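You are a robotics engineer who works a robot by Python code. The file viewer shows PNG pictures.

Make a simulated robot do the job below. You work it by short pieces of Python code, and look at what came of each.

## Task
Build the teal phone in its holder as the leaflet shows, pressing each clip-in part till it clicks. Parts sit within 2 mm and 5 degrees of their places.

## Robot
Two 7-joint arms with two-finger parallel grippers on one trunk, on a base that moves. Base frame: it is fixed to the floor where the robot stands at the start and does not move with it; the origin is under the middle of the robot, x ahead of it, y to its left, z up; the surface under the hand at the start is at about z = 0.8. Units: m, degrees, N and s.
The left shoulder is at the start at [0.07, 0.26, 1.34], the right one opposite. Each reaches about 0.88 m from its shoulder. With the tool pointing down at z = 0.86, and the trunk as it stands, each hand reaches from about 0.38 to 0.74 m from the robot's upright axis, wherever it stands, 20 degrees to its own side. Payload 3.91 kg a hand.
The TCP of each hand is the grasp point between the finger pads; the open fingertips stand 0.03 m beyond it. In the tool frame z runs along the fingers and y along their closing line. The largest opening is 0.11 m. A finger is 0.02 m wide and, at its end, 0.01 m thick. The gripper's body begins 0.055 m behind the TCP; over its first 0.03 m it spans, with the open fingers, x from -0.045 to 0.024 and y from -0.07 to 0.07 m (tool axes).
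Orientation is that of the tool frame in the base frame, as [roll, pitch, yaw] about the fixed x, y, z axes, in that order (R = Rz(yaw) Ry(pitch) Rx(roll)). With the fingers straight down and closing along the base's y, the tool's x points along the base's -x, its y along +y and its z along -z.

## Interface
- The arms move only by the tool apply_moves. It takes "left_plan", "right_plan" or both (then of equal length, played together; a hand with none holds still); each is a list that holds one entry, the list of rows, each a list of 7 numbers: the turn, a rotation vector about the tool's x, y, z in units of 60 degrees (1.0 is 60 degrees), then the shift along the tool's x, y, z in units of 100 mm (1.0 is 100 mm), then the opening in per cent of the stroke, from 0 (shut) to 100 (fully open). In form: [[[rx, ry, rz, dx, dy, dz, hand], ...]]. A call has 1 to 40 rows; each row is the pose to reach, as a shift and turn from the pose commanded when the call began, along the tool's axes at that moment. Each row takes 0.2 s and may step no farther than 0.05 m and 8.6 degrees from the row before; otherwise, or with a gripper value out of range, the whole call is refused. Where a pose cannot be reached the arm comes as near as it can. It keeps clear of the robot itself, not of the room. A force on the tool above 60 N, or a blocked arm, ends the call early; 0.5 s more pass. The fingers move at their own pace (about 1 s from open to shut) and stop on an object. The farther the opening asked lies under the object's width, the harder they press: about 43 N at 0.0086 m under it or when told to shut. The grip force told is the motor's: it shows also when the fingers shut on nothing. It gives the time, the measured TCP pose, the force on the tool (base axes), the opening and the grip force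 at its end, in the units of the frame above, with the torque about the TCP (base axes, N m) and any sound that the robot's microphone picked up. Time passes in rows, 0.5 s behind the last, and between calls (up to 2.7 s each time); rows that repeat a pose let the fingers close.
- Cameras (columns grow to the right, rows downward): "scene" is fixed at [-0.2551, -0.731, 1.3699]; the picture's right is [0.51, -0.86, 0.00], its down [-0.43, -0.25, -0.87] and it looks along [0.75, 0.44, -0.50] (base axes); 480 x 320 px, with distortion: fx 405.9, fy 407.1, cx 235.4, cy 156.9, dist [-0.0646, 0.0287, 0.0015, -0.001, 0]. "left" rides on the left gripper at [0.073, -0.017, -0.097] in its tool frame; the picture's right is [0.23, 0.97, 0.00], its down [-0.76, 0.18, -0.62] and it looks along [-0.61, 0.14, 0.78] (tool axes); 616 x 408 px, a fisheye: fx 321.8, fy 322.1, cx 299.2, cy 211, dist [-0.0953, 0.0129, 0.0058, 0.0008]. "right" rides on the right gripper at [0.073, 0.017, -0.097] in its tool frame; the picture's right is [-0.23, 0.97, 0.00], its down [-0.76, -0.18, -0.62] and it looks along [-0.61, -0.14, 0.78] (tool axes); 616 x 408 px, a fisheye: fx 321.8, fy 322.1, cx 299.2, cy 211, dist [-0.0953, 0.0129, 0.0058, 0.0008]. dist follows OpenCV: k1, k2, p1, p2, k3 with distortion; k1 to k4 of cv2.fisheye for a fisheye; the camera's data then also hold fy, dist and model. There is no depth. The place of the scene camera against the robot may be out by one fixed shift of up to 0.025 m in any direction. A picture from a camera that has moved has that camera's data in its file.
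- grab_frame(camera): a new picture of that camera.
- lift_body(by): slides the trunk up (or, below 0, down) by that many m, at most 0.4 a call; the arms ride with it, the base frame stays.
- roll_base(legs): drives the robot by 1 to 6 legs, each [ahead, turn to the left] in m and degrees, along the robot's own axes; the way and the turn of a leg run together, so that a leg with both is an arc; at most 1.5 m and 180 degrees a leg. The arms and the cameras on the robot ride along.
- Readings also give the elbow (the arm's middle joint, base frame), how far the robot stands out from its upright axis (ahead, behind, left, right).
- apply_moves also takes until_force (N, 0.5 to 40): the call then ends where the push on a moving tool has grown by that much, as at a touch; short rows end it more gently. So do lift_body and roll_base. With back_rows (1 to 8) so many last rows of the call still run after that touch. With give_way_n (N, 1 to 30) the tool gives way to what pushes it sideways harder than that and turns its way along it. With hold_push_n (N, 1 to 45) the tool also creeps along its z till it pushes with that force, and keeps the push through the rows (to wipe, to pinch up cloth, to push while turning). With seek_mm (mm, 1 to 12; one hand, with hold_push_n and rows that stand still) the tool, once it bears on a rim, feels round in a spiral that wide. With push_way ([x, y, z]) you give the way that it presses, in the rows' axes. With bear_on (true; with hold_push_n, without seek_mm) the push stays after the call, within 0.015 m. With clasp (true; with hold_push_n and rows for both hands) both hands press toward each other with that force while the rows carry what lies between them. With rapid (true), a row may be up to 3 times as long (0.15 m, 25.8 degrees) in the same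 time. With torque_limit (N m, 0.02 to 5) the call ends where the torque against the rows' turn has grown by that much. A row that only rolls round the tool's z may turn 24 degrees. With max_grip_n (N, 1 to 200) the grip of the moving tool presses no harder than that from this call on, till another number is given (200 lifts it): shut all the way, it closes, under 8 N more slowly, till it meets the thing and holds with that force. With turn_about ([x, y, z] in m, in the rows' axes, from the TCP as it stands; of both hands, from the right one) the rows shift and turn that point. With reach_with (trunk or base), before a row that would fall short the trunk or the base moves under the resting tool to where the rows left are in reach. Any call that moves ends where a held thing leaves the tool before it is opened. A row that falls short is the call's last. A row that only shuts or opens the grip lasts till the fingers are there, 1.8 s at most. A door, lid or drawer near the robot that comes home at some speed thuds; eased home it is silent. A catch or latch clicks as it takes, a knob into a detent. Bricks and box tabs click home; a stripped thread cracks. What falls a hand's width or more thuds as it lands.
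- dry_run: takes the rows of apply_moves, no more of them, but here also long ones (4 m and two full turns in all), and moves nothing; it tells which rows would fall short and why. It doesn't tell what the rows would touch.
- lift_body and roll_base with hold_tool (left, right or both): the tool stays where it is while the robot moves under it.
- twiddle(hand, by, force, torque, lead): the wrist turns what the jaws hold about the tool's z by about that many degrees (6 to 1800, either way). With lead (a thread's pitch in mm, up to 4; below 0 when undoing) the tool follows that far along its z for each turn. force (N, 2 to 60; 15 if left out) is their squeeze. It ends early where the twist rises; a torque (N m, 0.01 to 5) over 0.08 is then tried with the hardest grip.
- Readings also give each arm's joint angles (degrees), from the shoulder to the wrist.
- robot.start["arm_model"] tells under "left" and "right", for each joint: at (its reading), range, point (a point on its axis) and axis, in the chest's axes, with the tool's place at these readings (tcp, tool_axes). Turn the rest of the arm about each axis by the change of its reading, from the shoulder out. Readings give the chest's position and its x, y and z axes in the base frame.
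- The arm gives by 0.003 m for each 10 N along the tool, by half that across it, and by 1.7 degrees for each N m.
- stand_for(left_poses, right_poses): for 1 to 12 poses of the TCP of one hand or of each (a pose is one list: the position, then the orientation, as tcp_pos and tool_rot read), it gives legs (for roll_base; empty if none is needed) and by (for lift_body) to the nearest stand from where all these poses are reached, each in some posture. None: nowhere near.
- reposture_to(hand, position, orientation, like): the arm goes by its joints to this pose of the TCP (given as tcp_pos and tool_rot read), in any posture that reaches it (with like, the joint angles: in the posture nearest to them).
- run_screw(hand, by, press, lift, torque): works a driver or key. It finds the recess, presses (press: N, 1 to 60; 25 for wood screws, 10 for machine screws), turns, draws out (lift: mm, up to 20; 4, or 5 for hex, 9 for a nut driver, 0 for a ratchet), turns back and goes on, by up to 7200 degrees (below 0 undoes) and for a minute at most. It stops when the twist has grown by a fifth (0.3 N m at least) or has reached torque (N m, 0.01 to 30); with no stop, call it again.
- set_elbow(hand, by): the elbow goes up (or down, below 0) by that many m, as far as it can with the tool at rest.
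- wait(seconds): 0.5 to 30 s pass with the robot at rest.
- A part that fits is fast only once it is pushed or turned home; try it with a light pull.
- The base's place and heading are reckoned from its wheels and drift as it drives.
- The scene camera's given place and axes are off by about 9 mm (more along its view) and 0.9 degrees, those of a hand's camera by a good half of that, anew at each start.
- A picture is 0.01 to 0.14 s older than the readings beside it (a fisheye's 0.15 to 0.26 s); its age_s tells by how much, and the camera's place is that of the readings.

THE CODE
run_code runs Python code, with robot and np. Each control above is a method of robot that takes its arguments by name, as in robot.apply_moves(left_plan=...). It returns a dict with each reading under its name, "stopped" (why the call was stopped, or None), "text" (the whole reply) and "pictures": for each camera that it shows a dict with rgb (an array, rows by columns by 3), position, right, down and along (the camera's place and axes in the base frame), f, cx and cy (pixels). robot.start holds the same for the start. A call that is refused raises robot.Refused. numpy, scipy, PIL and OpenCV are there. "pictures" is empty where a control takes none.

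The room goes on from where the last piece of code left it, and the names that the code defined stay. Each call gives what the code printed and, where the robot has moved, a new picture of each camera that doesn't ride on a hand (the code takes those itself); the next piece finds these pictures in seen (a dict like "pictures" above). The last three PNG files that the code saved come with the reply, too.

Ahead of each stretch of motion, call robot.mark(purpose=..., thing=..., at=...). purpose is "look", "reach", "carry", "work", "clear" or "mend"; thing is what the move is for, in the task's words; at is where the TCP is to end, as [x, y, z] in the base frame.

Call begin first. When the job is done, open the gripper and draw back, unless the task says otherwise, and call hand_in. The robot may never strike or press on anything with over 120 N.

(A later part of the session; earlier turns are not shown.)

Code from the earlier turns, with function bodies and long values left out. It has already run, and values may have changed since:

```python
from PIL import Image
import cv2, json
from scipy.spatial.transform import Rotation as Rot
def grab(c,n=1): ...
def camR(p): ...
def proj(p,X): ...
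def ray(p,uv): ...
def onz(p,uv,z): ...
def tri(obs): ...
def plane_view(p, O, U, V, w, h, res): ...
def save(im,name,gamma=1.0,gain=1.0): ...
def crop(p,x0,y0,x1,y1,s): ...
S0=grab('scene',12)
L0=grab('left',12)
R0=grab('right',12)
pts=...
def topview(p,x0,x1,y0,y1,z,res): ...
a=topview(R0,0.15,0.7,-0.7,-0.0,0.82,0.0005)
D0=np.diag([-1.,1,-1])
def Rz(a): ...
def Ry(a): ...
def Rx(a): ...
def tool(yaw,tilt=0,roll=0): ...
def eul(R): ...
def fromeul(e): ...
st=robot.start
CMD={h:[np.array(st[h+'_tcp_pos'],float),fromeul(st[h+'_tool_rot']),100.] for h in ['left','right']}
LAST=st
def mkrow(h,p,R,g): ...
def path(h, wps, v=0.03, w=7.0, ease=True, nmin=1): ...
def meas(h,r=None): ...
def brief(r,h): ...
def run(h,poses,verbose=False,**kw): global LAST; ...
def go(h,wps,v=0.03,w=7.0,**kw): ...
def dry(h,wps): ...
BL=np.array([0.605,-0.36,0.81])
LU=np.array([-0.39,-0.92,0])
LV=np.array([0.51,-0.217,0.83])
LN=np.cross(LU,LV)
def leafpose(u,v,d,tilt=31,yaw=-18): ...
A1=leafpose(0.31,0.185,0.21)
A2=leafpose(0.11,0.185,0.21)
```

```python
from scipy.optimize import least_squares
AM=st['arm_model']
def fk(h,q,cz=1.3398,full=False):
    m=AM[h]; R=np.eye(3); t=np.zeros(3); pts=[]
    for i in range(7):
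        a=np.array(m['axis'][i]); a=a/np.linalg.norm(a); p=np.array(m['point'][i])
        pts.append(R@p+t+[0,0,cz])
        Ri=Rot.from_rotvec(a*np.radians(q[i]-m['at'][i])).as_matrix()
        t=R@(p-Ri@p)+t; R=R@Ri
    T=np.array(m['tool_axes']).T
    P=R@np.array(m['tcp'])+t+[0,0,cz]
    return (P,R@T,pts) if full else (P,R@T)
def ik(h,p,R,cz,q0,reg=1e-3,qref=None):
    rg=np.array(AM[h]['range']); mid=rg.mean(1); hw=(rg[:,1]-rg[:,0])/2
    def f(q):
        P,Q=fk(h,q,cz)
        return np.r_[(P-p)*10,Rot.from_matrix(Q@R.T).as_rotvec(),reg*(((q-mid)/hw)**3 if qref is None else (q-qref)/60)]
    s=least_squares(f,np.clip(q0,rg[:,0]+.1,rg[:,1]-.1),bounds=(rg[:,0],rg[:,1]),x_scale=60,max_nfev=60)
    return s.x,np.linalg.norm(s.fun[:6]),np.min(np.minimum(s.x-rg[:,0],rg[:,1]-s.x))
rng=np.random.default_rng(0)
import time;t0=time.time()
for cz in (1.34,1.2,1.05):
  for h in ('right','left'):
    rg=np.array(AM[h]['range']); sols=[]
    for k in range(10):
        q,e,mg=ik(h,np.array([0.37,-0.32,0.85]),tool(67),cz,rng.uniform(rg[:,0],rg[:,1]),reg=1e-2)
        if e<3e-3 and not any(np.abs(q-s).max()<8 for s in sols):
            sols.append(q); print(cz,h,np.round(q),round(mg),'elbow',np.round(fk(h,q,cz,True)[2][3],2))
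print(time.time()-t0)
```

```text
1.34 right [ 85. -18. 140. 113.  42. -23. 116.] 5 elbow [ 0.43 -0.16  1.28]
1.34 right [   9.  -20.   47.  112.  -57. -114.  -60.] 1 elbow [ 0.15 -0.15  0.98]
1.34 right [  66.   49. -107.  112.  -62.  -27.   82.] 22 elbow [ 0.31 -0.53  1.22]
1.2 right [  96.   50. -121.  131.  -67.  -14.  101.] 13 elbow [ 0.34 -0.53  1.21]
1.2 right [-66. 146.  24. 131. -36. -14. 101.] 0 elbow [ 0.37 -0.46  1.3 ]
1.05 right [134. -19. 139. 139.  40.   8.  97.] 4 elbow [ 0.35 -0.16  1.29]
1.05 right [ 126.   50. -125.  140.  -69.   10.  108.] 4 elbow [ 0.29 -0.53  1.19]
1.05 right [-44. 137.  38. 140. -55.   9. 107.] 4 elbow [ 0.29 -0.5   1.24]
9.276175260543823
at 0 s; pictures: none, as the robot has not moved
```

```python
qn=np.array([66,49,-107,112,-62,-27,82.])
locs=dict(ph_top=(0.42,-0.345),ph_bot=(0.315,-0.30),board=(0.48,-0.44),plate=(0.5,-0.345),batt=(0.28,-0.46),cover=(0.39,-0.505),flex=(0.32,-0.39),spk=(0.355,-0.155),sub=(0.47,-0.175))
for cz in (1.34,):
  for nm,xy in locs.items():
    s=''
    for yaw in (-23,67,247):
        q0=qn.copy(); q0[6]=82-(yaw-67)
        q,e,mg=ik('right',np.array([*xy,0.85]),tool(yaw),cz,q0,reg=1e-2)
        s+=f' | {yaw} {np.round(q).astype(int)} m{mg:.0f} e{e:.3f}'
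    print(cz,nm,s)
qs=np.array(st['right_joint angles'])
for nm,(p,R) in dict(A1=A1,A2=A2,here=(CMD['right'][0],tool(0)),near=(np.array([0.40,-0.52,1.12]),tool(-10,15))).items():
    q0=qn.copy(); q0[6]=150
    q,e,mg=ik('right',p,R,1.34,q0,reg=1e-2); print(nm,np.round(q),e,mg)
    for t in np.linspace(0,1,7):
        P,Q,pts=fk('right',qs+(q-qs)*t,full=True); tip=P+Q[:,2]*0.03
        print('   ',np.round(P,2),np.round(Q[:,2],2),'leafdist',round((tip-BL)@LN,3),'elbow',np.round(pts[3],2))
```

```text
1.34 ph_top  | -23 [ 63  49 -97 101 -65 -22 161] m11 e0.000 | 67 [  68   49 -105  102  -61  -21   73] m23 e0.000 | 247 [  68   49 -106  102  -60  -20 -107] m24 e0.000
1.34 ph_bot  | -23 [ 35  50 -67 120 -84 -39 172] m0 e0.042 | 67 [  64   48 -110  121  -63  -35   91] m21 e0.000 | 247 [  64   48 -111  121  -62  -35  -89] m22 e0.000
1.34 board  | -23 [ 64  52 -93  81 -63 -12 140] m21 e0.000 | 67 [  68   52 -101   82  -60  -10   52] m24 e0.000 | 247 [  70   52 -105   83  -58   -8 -127] m26 e0.000
1.34 plate  | -23 [ 66  42 -96  83 -66 -15 152] m18 e0.000 | 67 [  71   41 -105   84  -61  -11   65] m23 e0.000 | 247 [  72   41 -108   85  -59  -11 -114] m25 e0.000
1.34 batt  | -23 [ 34  75 -76 115 -56 -28 143] m28 e0.000 | 67 [ 38  75 -82 115 -55 -28  53] m29 e0.000 | 247 [  40   75  -84  115  -54  -28 -127] m29 e0.000
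1.34 cover  | -23 [ 53  67 -86  93 -60 -15 134] m24 e0.000 | 67 [ 57  67 -92  93 -58 -14  45] m26 e0.000 | 247 [  60   67  -97   94  -56  -13 -134] m28 e0.000
1.34 flex  | -23 [ 52  63 -93 116 -62 -30 158] m14 e0.000 | 67 [ 55  63 -98 116 -60 -30  69] m24 e0.000 | 247 [  56   63  -99  116  -59  -30 -111] m25 e0.000
1.34 spk  | -23 [ 39  31 -69 110 -84 -39 172] m0 e0.222 | 67 [  72   20 -118  112  -64  -28  113] m20 e0.000 | 247 [  72   20 -119  112  -63  -28  -67] m21 e0.000
1.34 sub  | -23 [ 58  24 -82  87 -82 -29 172] m0 e0.001 | 67 [  74   22 -112   91  -62  -16   92] m22 e0.000 | 247 [  74   22 -113   91  -61  -15  -88] m23 e0.000
A1 [ 58.  80. -67.  84. -52. -14. 106.] 3.380448649678654e-05 32.24878757924148
    [ 0.4  -0.47  1.12] [ 0. -0. -1.] leafdist 0.273 elbow [ 0.24 -0.53  1.55]
    [ 0.42 -0.56  1.15] [ 0.2  -0.06 -0.98] leafdist 0.244 elbow [ 0.16 -0.57  1.54]
    [ 0.41 -0.64  1.15] [ 0.33 -0.12 -0.94] leafdist 0.224 elbow [ 0.11 -0.6   1.5 ]
    [ 0.4  -0.68  1.12] [ 0.41 -0.15 -0.9 ] leafdist 0.196 elbow [ 0.07 -0.63  1.44]
    [ 0.42 -0.7   1.08] [ 0.45 -0.15 -0.88] leafdist 0.156 elbow [ 0.07 -0.64  1.38]
    [ 0.46 -0.69  1.05] [ 0.47 -0.15 -0.87] leafdist 0.108 elbow [ 0.11 -0.64  1.33]
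    [ 0.52 -0.67  1.03] [ 0.49 -0.16 -0.86] leafdist 0.062 elbow [ 0.16 -0.63  1.3 ]
A2 [ 78.  61. -87.  94. -61. -29. 134.] 9.209536717591362e-05 22.87182643078087
    [ 0.4  -0.47  1.12] [ 0. -0. -1.] leafdist 0.273 elbow [ 0.24 -0.53  1.55]
    [ 0.4  -0.57  1.13] [ 0.2  -0.06 -0.98] leafdist 0.25 elbow [ 0.15 -0.58  1.52]
    [ 0.38 -0.62  1.1 ] [ 0.3  -0.09 -0.95] leafdist 0.226 elbow [ 0.09 -0.62  1.46]
    [ 0.39 -0.63  1.05] [ 0.35 -0.07 -0.93] leafdist 0.185 elbow [ 0.08 -0.64  1.38]
    [ 0.44 -0.59  1.  ] [ 0.38 -0.05 -0.92] leafdist 0.134 elbow [ 0.12 -0.64  1.31]
    [ 0.51 -0.54  0.99] [ 0.41 -0.06 -0.91] leafdist 0.089 elbow [ 0.19 -0.61  1.28]
    [ 0.6  -0.48  1.03] [ 0.49 -0.16 -0.86] leafdist 0.062 elbow [ 0.28 -0.58  1.3 ]
here [ 127.   68. -130.  119.  -79.    9.  137.] 0.00010621329472472404 5.047137550055751
    [ 0.4  -0.47  1.12] [ 0. -0. -1.] leafdist 0.273 elbow [ 0.24 -0.53  1.55]
    [ 0.35 -0.56  1.14] [ 0.09 -0.   -1.  ] leafdist 0.299 elbow [ 0.12 -0.58  1.54]
    [ 0.3  -0.57  1.1 ] [ 0.13  0.12 -0.98] leafdist 0.309 elbow [ 0.05 -0.62  1.46]
    [ 0.3  -0.53  1.05] [ 0.13  0.28 -0.95] leafdist 0.297 elbow [ 0.05 -0.64  1.38]
    [ 0.34 -0.47  1.04] [ 0.06  0.36 -0.93] leafdist 0.282 elbow [ 0.1  -0.64  1.33]
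    [ 0.37 -0.44  1.06] [-0.    0.26 -0.96] leafdist 0.273 elbow [ 0.17 -0.63  1.35]
    [ 0.41 -0.47  1.12] [ 0.  0. -1.] leafdist 0.272 elbow [ 0.21 -0.6   1.42]
near [ 115.   84. -109.  123.  -84.   -6.  138.] 0.00022515554651343696 9.029789111991704e-07
    [ 0.4  -0.47  1.12] [ 0. -0. -1.] leafdist 0.273 elbow [ 0.24 -0.53  1.55]
    [ 0.36 -0.56  1.16] [ 0.12 -0.08 -0.99] leafdist 0.295 elbow [ 0.13 -0.57  1.55]
    [ 0.31 -0.6   1.15] [ 0.18 -0.06 -0.98] leafdist 0.311 elbow [ 0.05 -0.6   1.5 ]
    [ 0.3  -0.59  1.11] [ 0.21  0.02 -0.98] leafdist 0.304 elbow [ 0.02 -0.62  1.43]
    [ 0.32 -0.56  1.08] [ 0.22  0.09 -0.97] leafdist 0.283 elbow [ 0.03 -0.64  1.37]
    [ 0.36 -0.53  1.08] [ 0.23  0.08 -0.97] leafdist 0.263 elbow [ 0.08 -0.64  1.34]
    [ 0.4  -0.52  1.12] [ 0.25 -0.04 -0.97] leafdist 0.254 elbow [ 0.14 -0.63  1.36]
at 0 s; pictures: none, as the robot has not moved
```

```python
CAPS={}
def cap(name,h='right',n=8):
    p=grab(h,n); p['tcp'],p['Rt']=meas(h); p['cmd']=(CMD[h][0].copy(),CMD[h][1].copy()); p['w']=LAST[h+'_gripper_width']; p['q']=LAST[h+'_joint angles']; CAPS[name]=p; return p
p=dict(R0); p['tcp'],p['Rt']=meas('right',st); p['cmd']=(CMD['right'][0].copy(),CMD['right'][1].copy()); p['w']=0.11; CAPS['R0']=p
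A1=leafpose(0.30,0.185,0.225)
robot.mark(purpose='look',thing='leaflet',at=A1[0].tolist())
r=robot.reposture_to(hand='right',position=A1[0].tolist(),orientation=eul(A1[1]).tolist(),like=[60,78,-70,86,-53,-14,108]); LAST=r
CMD['right']=[A1[0].copy(),A1[1].copy(),100.]
print(r['text']); print(A1[0],eul(A1[1]))
p=cap('A1')
save(np.rot90(crop(p,0,0,616,408,2.4),2),'a.png')
```

```text
t: 3.6
left_tcp_pos: [0.3127, -0.054, 1.1059]
left_tool_rot: [-180.0, 0.0, 180.0]
left_ft_force: [-0.8, 0.4, -0.1]
left_moment: [-0.01, -0.05, -0.01]
left_gripper_width: 0.11
left_grasp_force: 0.0
left_joint angles: [116.0, -14.8, -107.6, 119.3, -56.9, 10.7, -136.6]
left_elbow: [0.3976, 0.1356, 1.4888]
right_tcp_pos: [0.5121, -0.656, 1.0421]
right_tool_rot: [-180.0, 31.2, 161.8]
right_ft_force: [0.2, 1.0, 0.0]
right_moment: [0.02, 0.02, 0.01]
right_gripper_width: 0.11
right_grasp_force: 0.0
right_joint angles: [53.8, 80.9, -60.8, 88.5, -53.5, -16.7, 108.2]
right_elbow: [0.1477, -0.6278, 1.3053]
trunk travel left (down, up): [-0.85, 0.09]
robot x, y, heading: [-0.0004, 0.0007, -0.2]
stands out: [0.555, 0.284, 0.329, 0.725]
chest position: [0.0004, -0.0014, 1.342]
chest axes: [[1.0, 0.0, -0.0002], [0.0, 1.0, 0.0005], [0.0002, -0.0005, 1.0]]
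[ 0.51231091 -0.65425473  1.0426143 ] [180.  31. 162.]
at 4 s; pictures: scene, a.png
```

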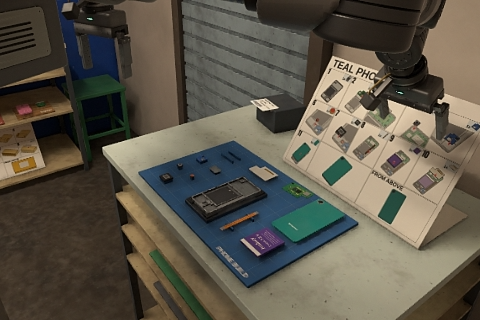

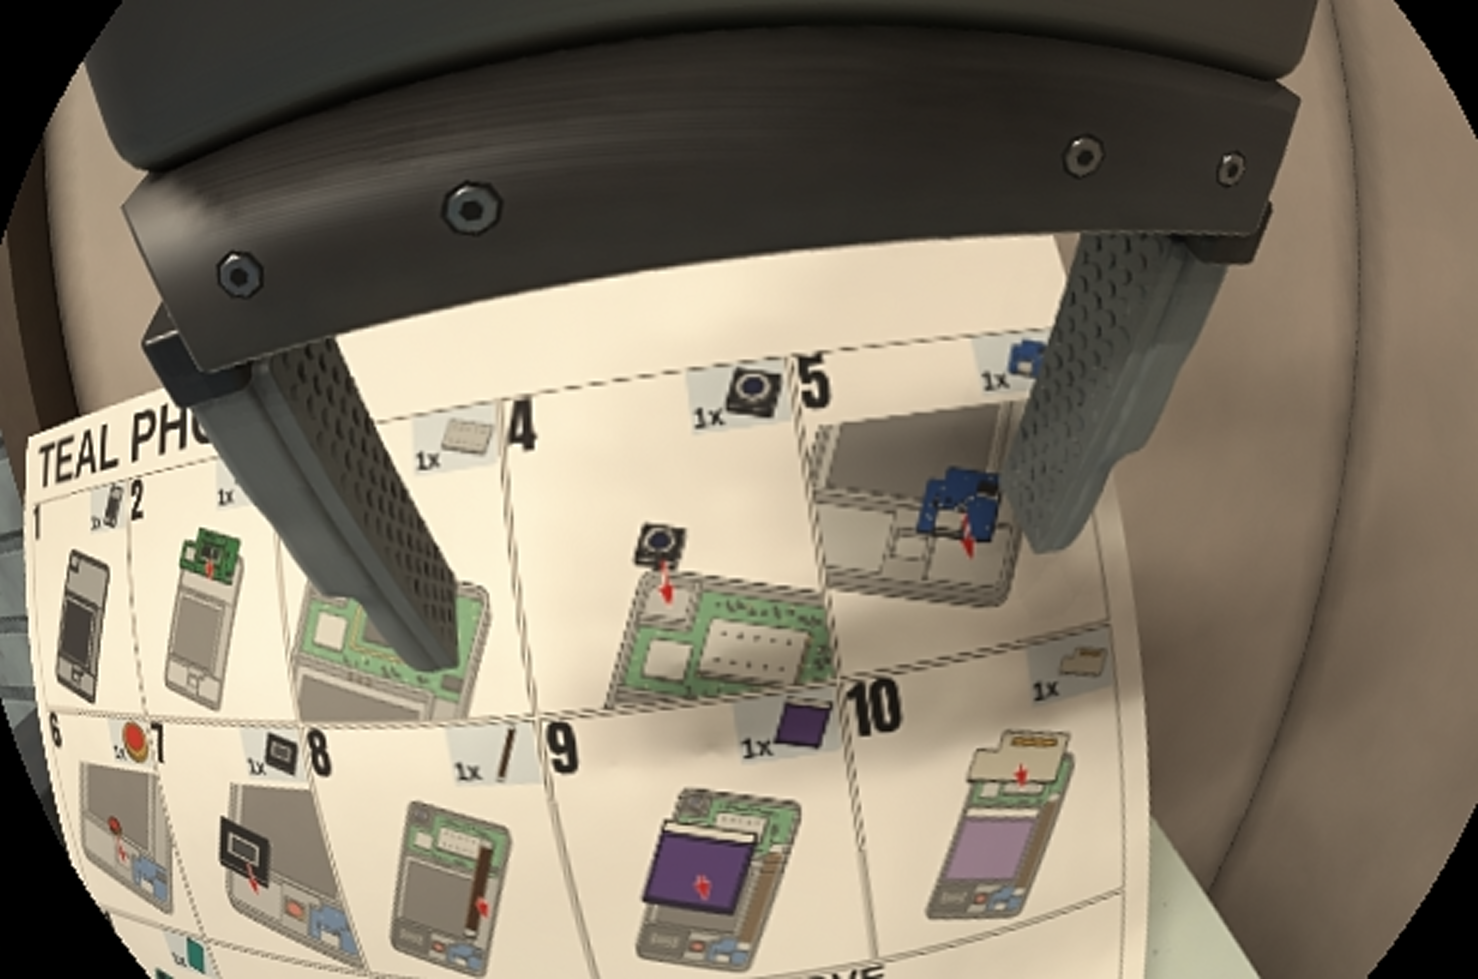

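```python
def leafview(p,u0,u1,v0,v1,res): return plane_view(p,BL+u0*LU+v1*LV,LU/np.linalg.norm(LU),-LV,u1-u0,v1-v0,res)
p=CAPS['A1']
save(leafview(p,0.24,0.44,0.17,0.29,0.00014),'a.png',0.9)
save(leafview(p,0.24,0.44,0.085,0.19,0.00014),'b.png',0.9)
save(leafview(p,0.0,0.26,0.085,0.29,0.00018),'c.png',0.9)
print(p['position'],p['tcp'],p['Rt'].T@(p['position']-p['tcp']))
```

```text
[ 0.4092 -0.6045  1.0881] [ 0.5121 -0.656   1.0421] [ 0.07354318  0.0167843  -0.09831759]
at 4 s; pictures: a.png, b.png, c.png
```

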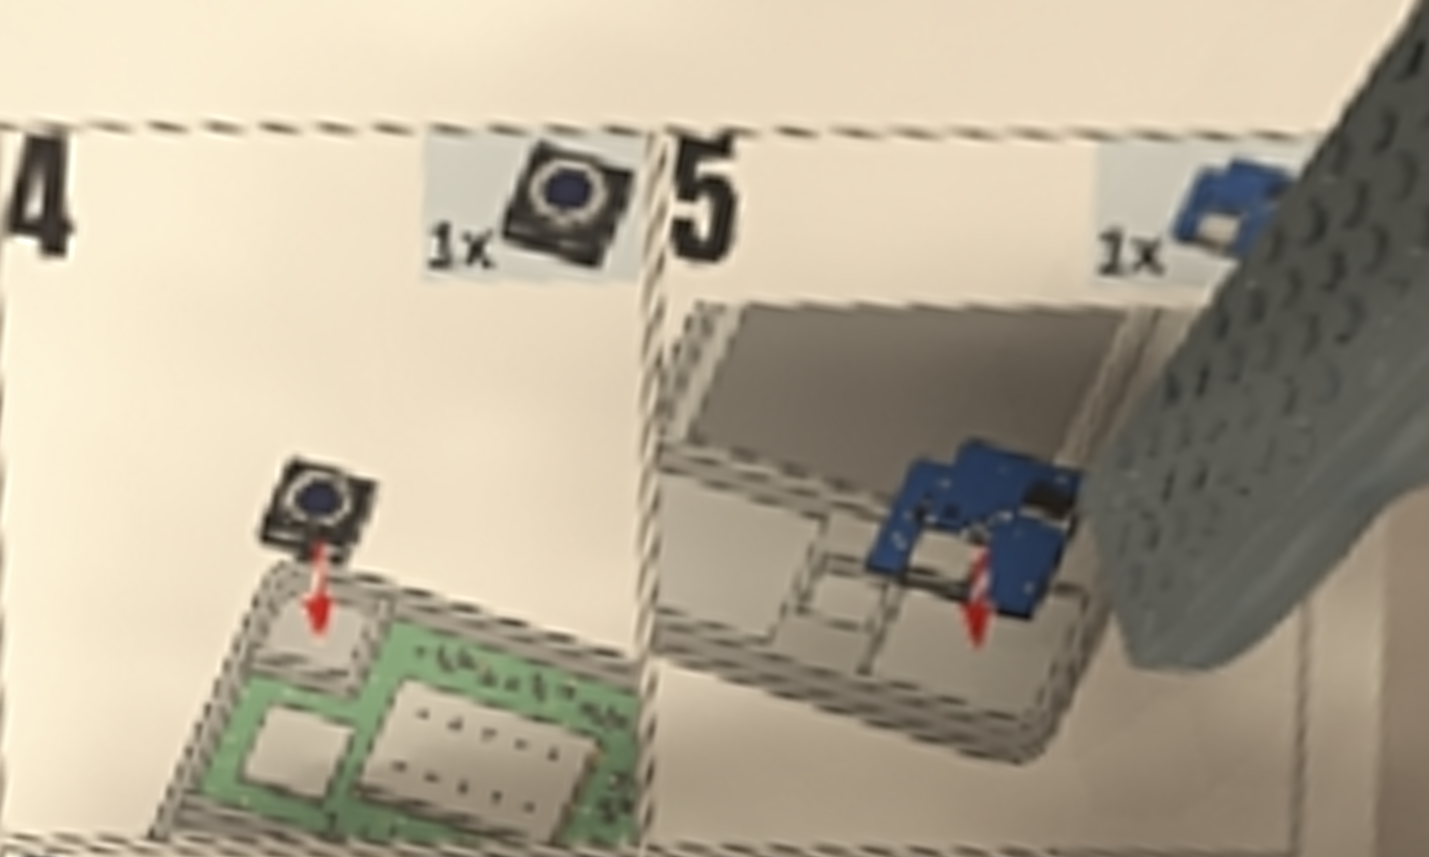

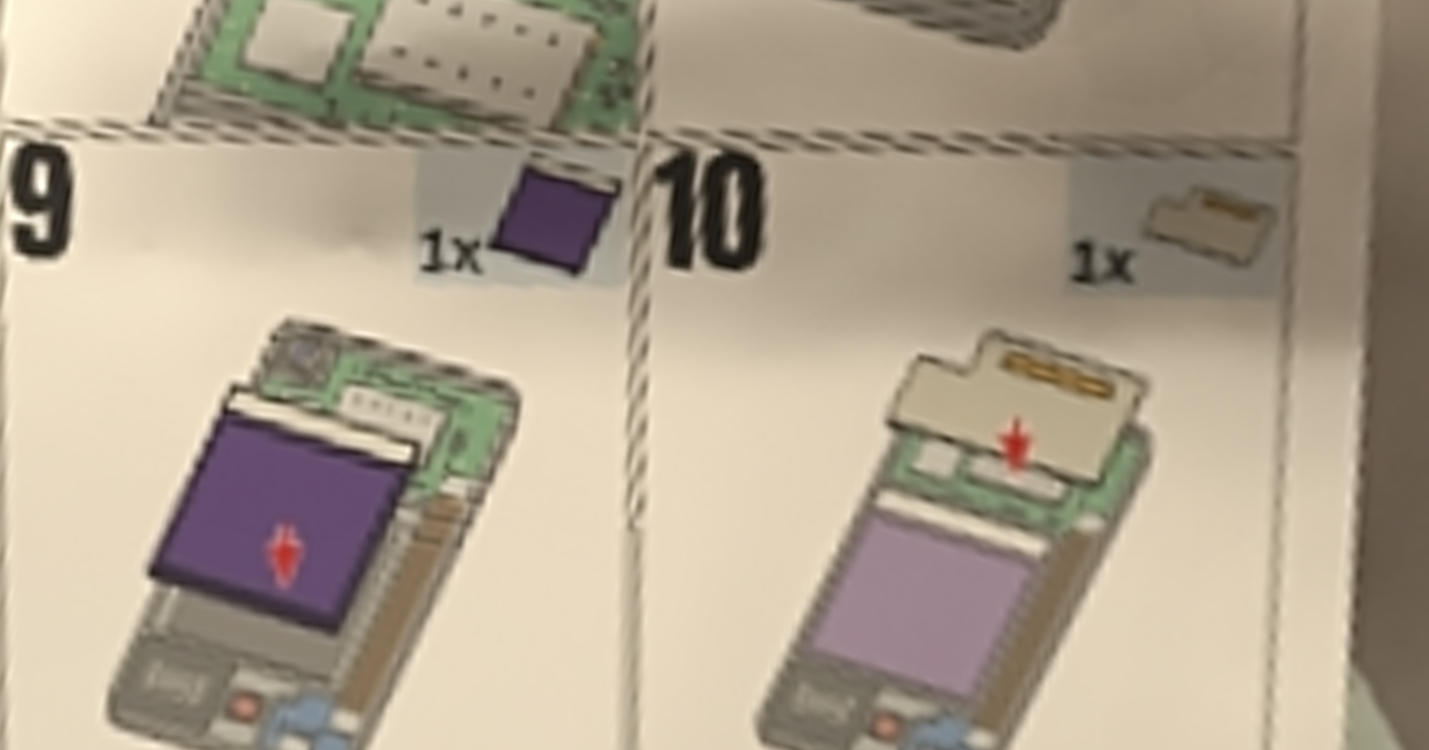

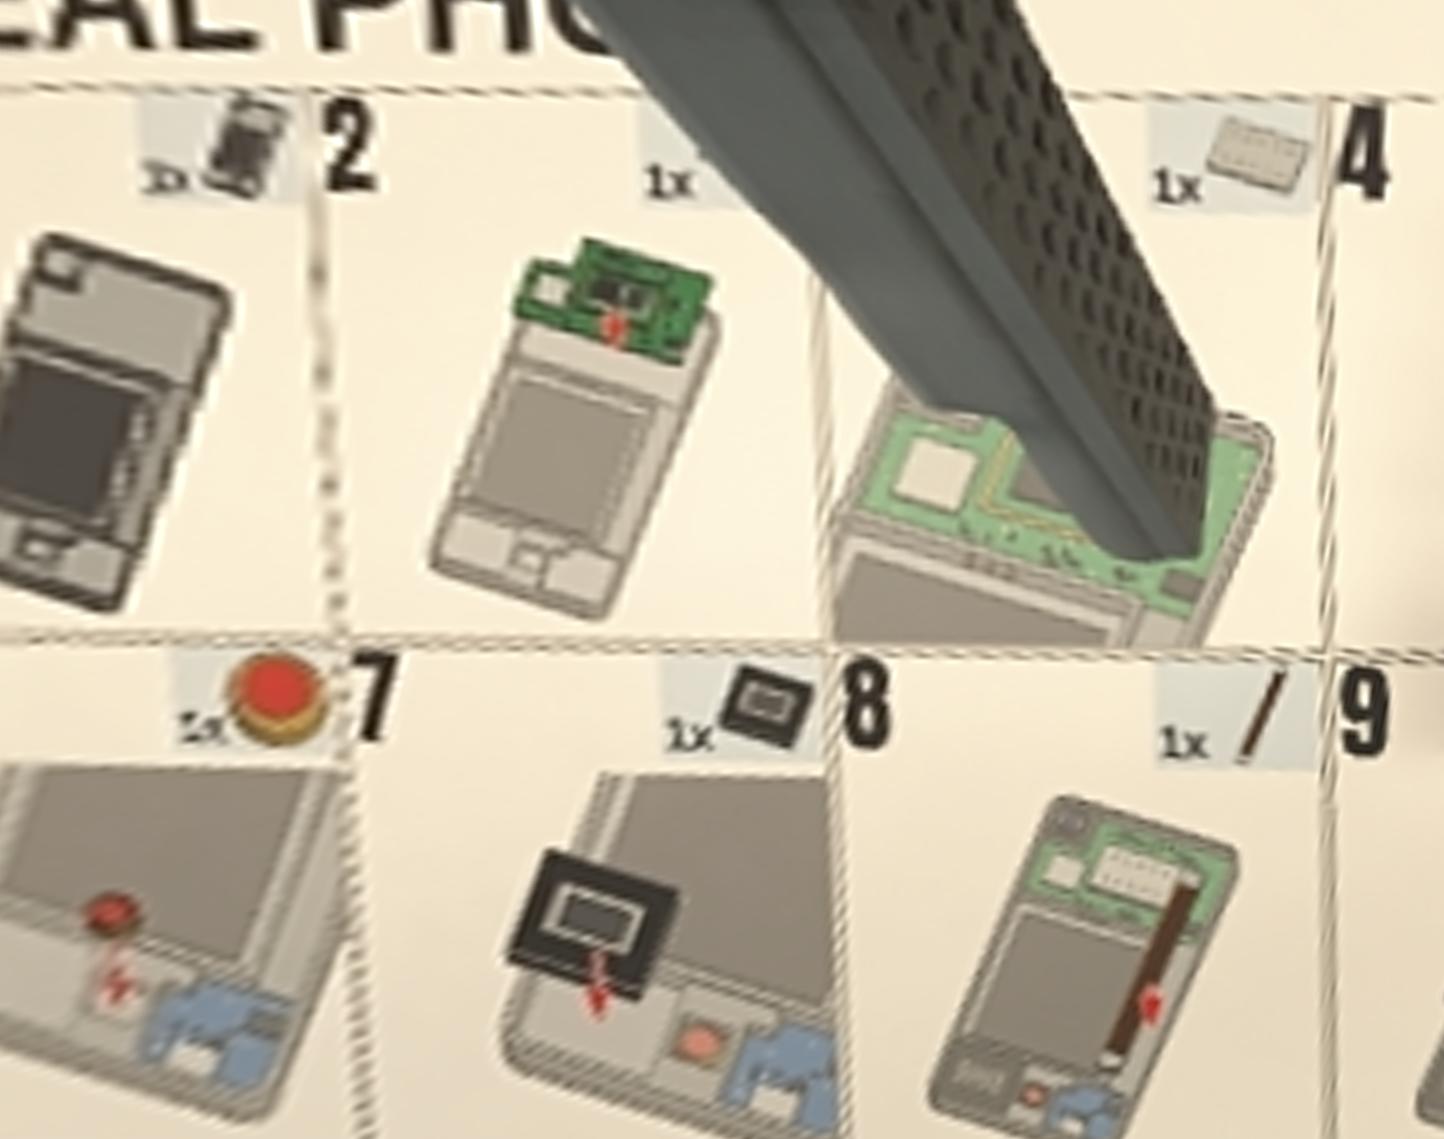

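```python
robot.mark(purpose='look',thing='phone frame in its holder',at=[0.37,-0.44,0.94])
r=go('right',[([0.37,-0.44,0.94],tool(40),100)])
print(r['chest position'])
p=cap('V1')
save(np.rot90(crop(p,0,0,616,408,2.4),2),'a.png',0.85)
```

```text
t 6.3 stop None | pos [0.3701, -0.4405, 0.9415] rot [-179.8, -0.2, -139.8] F [1.3, 0.0, -0.2] M [0.0, 0.0, 0.01] w 0.11 g 0.1 q [61.4, 69.3, -82.0, 116.5, -77.3, -17.4, 94.4]
   extra {"right joints allow a turn about the tool's z of": [80.0, -260.0]}
[0.0013, -0.0, 1.3377]
at 6 s; pictures: scene, a.png
```

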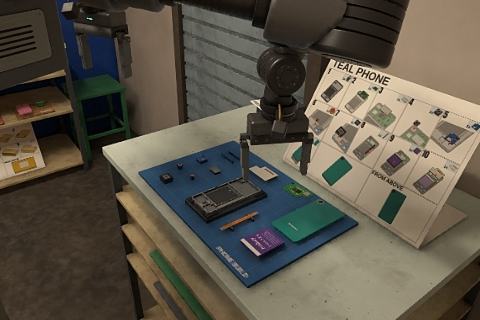

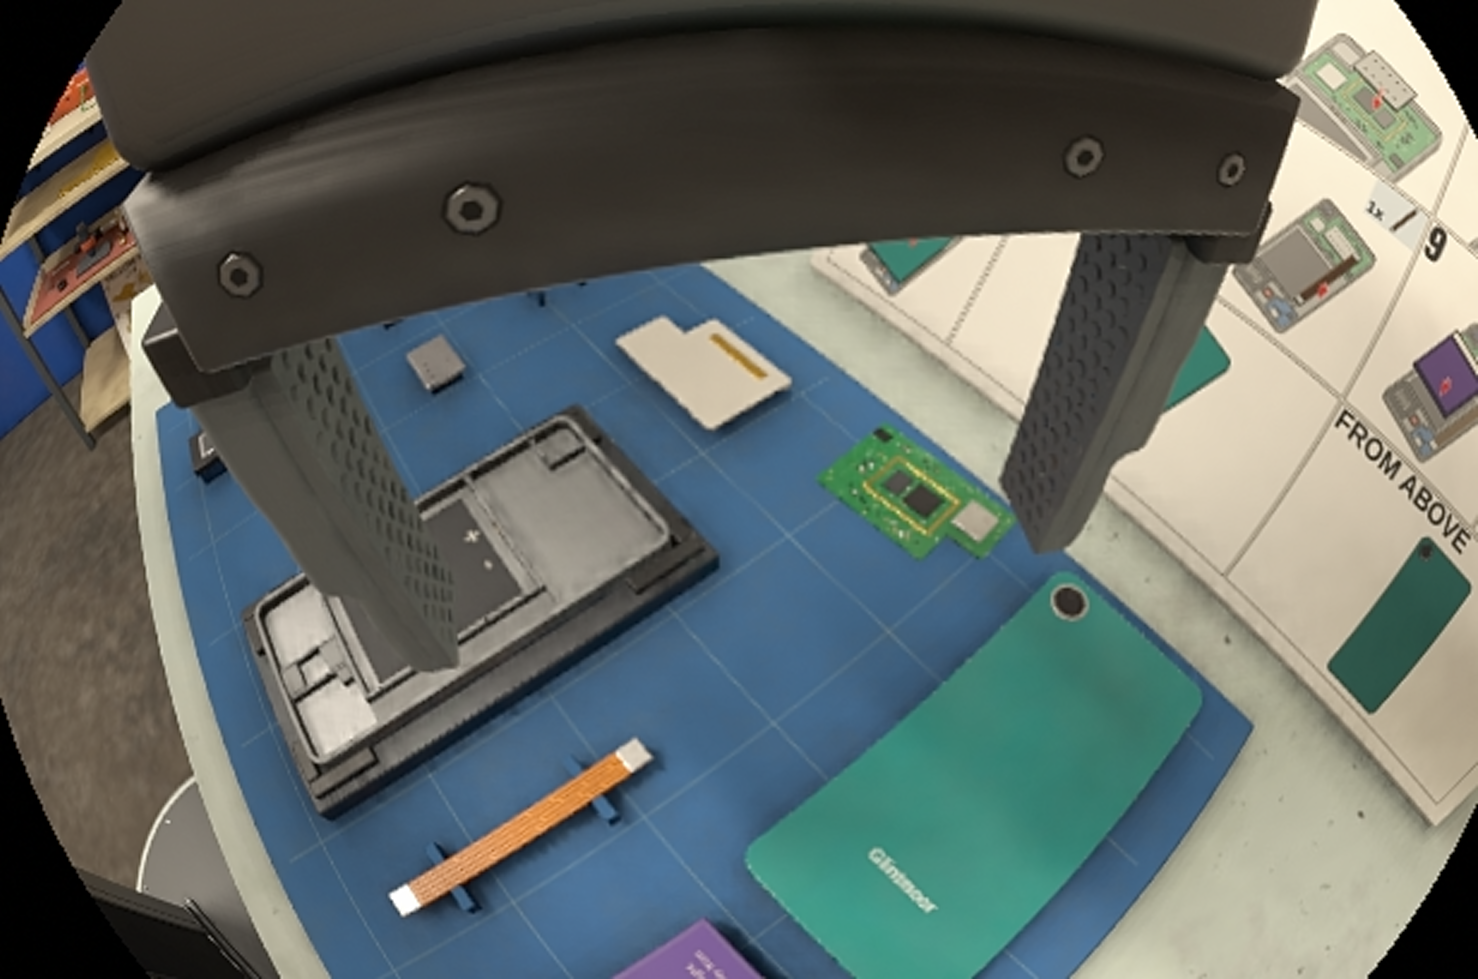

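```python
def uvr(x,y,s=2.4):  # from rotated, scaled full picture to pixel coordinates
    return np.array([615-((x+0.5)/s-0.5),407-((y+0.5)/s-0.5)])
def uv2(x,y,s=2): return np.array([(x+0.5)/s-0.5,(y+0.5)/s-0.5])
V1=CAPS['V1']
for k,o in {'matc3':[(V1,uvr(1252,726)),(R0,uv2(414,216))],'covcam':[(V1,uvr(1069,600)),(R0,uv2(547,204))],
  'plus':[(V1,uvr(472,537)),(R0,uv2(827,56))],'holderTR':[(V1,uvr(718,552)),(R0,uv2(717,119))],'plateBR':[(V1,uvr(711,428)),(R0,uv2(771,181))],'shield':[(V1,uvr(436,360)),(R0,uv2(943,139))]}.items():
    print(k,*tri(o))
save(topview(V1,0.2,0.6,-0.62,-0.15,0.81,0.00033),'a.png',0.8)
save(topview(R0,0.2,0.6,-0.62,-0.15,0.81,0.00033),'b.png',0.8)
```

```text
matc3 [ 0.4380368  -0.60408569  0.81603166] [array([1.1, 1.1]), array([-1.1, -0.2])]
covcam [ 0.45372383 -0.51420736  0.82332304] [array([2.1, 0.9]), array([-1.5,  0.3])]
plus [ 0.38611598 -0.31219799  0.81178625] [array([ 0.9, -0.4]), array([-0.3,  0.6])]
holderTR [ 0.42239337 -0.39592083  0.8144525 ] [array([ 2.8, -0.2]), array([-1.3,  1.1])]
plateBR [ 0.47053323 -0.36689781  0.81522116] [array([ 2. , -0.1]), array([-1. ,  0.8])]
shield [ 0.45202008 -0.22815908  0.81174344] [array([ 1.6, -0.5]), array([-0.6,  1. ])]
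at 6 s; pictures: a.png, b.png
```

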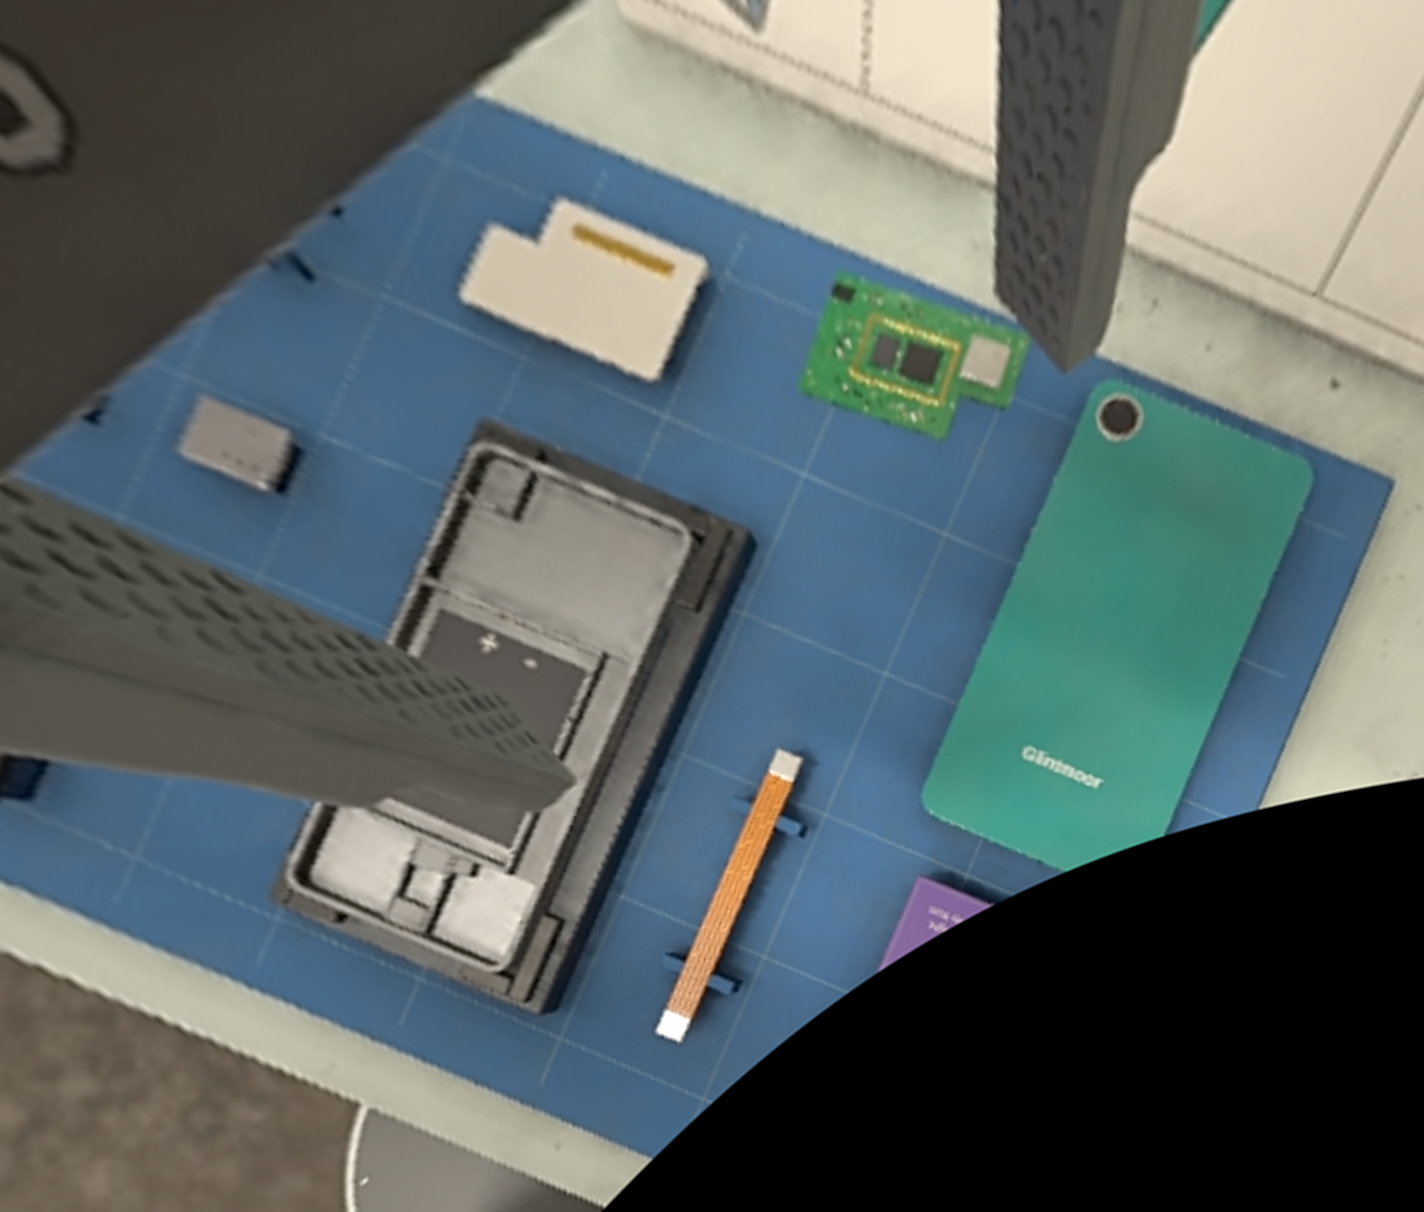

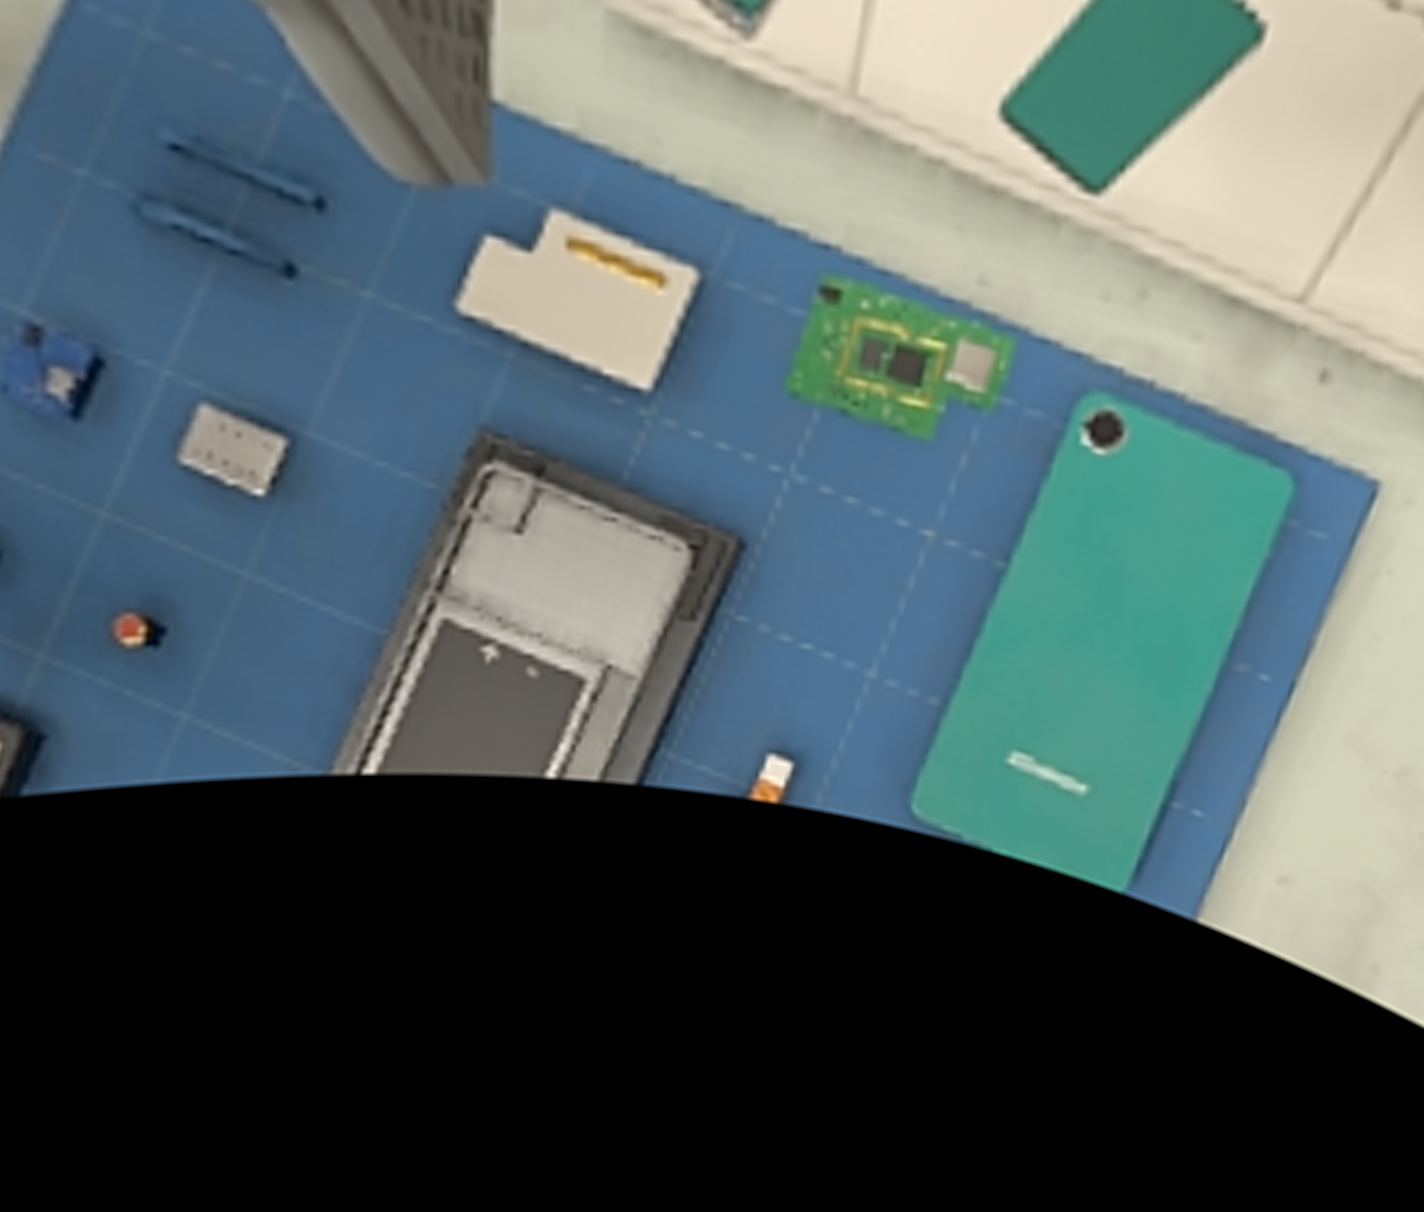

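```python
from scipy.ndimage import map_coordinates, gaussian_filter
MAT=dict(o=np.array([0.4436,-0.4157,0.812]),yaw=-23.0,pitch=0.0505)
def withpose(p,pos,Rc):
    q=dict(p); q['position']=np.array(pos); q['right'],q['down'],q['along']=Rc[:,0],Rc[:,1],Rc[:,2]; return q
def gridobs(p,tol=0.003,show=None,M=None):
    M=M or MAT
    Rm=Rz(M['yaw']); im=p['rgb']; g=im[...,0]*0.6+im[...,1]*0.4
    obs=[]; offs=np.linspace(-1,1,41)
    for ax,ks,rg in ((0,range(-3,2),(-3.3,6.3)),(1,range(-3,7),(-3.3,1.3))):
        for k in ks:
            for s in np.arange(rg[0],rg[1],0.16):
                if abs(s-round(s))<0.13: continue
                al=np.linspace(-0.075,0.075,9)+s
                c=np.zeros(3); c[ax]=k; c[1-ax]=s
                X0=M['o']+Rm@c*M['pitch']; nrm=Rm[:,ax]
                uv0=proj(p,X0)
                if not(8<uv0[0]<608 and 4<uv0[1]<400): continue
                mpp=np.linalg.norm(X0-p['position'])/322
                W=tol+3*mpp
                X=X0+(al-s)[:,None,None]*M['pitch']*Rm[:,1-ax]+(offs*W)[None,:,None]*nrm
                uv=proj(p,X); co=[uv[...,1],uv[...,0]]
                col=np.stack([map_coordinates(im[...,i],co,order=1) for i in range(3)],-1)
                if not np.all((col[...,2]>col[...,0]*1.15)&(col[...,2]>col[...,1]*1.08)): continue
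                pr=map_coordinates(g,co,order=3,prefilter=False).mean(0)
                e=np.r_[0:5,36:41]; bg=np.polyval(np.polyfit(offs[e],pr[e],1),offs); d=pr-bg
                i=np.argmax(d)
                if d[i]<3 or i<6 or i>34 or d.min()<-0.35*d[i]: continue
                w=np.clip(d-0.4*d[i],0,None)
                if np.ptp(offs[w>0])*W>4.5*mpp: continue
                o=(w*offs).sum()/w.sum()*W
                obs.append((ax,k,*proj(p,X0+o*nrm)))
    return np.array(obs)
def gridres(p,obs,M=None):
    M=M or MAT
    X=onz(p,obs[:,2:4],M['o'][2]); L=(X-M['o'])@Rz(M['yaw'])
    d=L[np.arange(len(obs)),obs[:,0].astype(int)]-obs[:,1]*M['pitch']
    return d/np.linalg.norm(X-p['position'],axis=1)*322
def fitgrid(p,tol=0.003):
    q=p
    for it,t in enumerate((tol,0.001,0.0006)):
        obs=gridobs(q,t); R_=camR(p)
        def f(x): return np.r_[gridres(withpose(p,p['position']+x[:3],Rot.from_rotvec(x[3:]).as_matrix()@R_),obs),x[:3]*20,x[3:]*5]
        s=least_squares(f,np.zeros(6),loss='soft_l1',f_scale=0.3,x_scale=[.001]*3+[.003]*3)
        q=withpose(p,p['position']+s.x[:3],Rot.from_rotvec(s.x[3:]).as_matrix()@R_)
    r=gridres(q,obs); ok=np.abs(r)<0.7
    print('n',len(obs),ok.sum(),'rms',r[ok].std().round(3),'dpos',np.round(s.x[:3]*1e3,2),'drot',np.round(np.degrees(s.x[3:]),2))
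    return q,obs[ok]
for k in ('R0','V1'):
    q,CAPS[k]['obs']=fitgrid(CAPS[k],0.005)
q,L0['obs']=fitgrid(L0,0.008)
```

```text
n 163 162 rms 0.149 dpos [-4.5   2.4   3.21] drot [-1.01 -0.58 -0.  ]
n 128 127 rms 0.21 dpos [-3.99  0.32 -0.07] drot [-0.13 -0.97 -0.02]
n 144 142 rms 0.232 dpos [-10.84   6.31  11.87] drot [-0.25 -0.08 -0.51]
at 6 s; pictures: none, as the robot has not moved
```

```python
robot.mark(purpose='look',thing='pockets of the phone frame',at=[0.388,-0.303,0.885])
r=go('right',[([0.388,-0.303,0.885],tool(67),100)])
print(r['chest position'])
p=cap('V2',n=12)
save(np.rot90(crop(p,0,0,616,408,2.4),2),'a.png',0.85)
q,p['obs']=fitgrid(p,0.005)
```

```text
t 8.1 stop None | pos [0.3884, -0.3037, 0.8846] rot [-179.9, 0.0, -112.8] F [0.2, 0.7, 0.0] M [0.0, 0.0, 0.01] w 0.11 g 0.1 q [65.7, 47.1, -98.2, 113.8, -71.9, -25.6, 86.6]
   extra {"right joints allow a turn about the tool's z of": [80.0, -260.0]}
[0.0001, -0.0001, 1.344]
n 104 100 rms 0.213 dpos [-2.32 -0.35  0.91] drot [ 0.34 -0.77 -0.15]
at 8 s; pictures: scene, a.png
```

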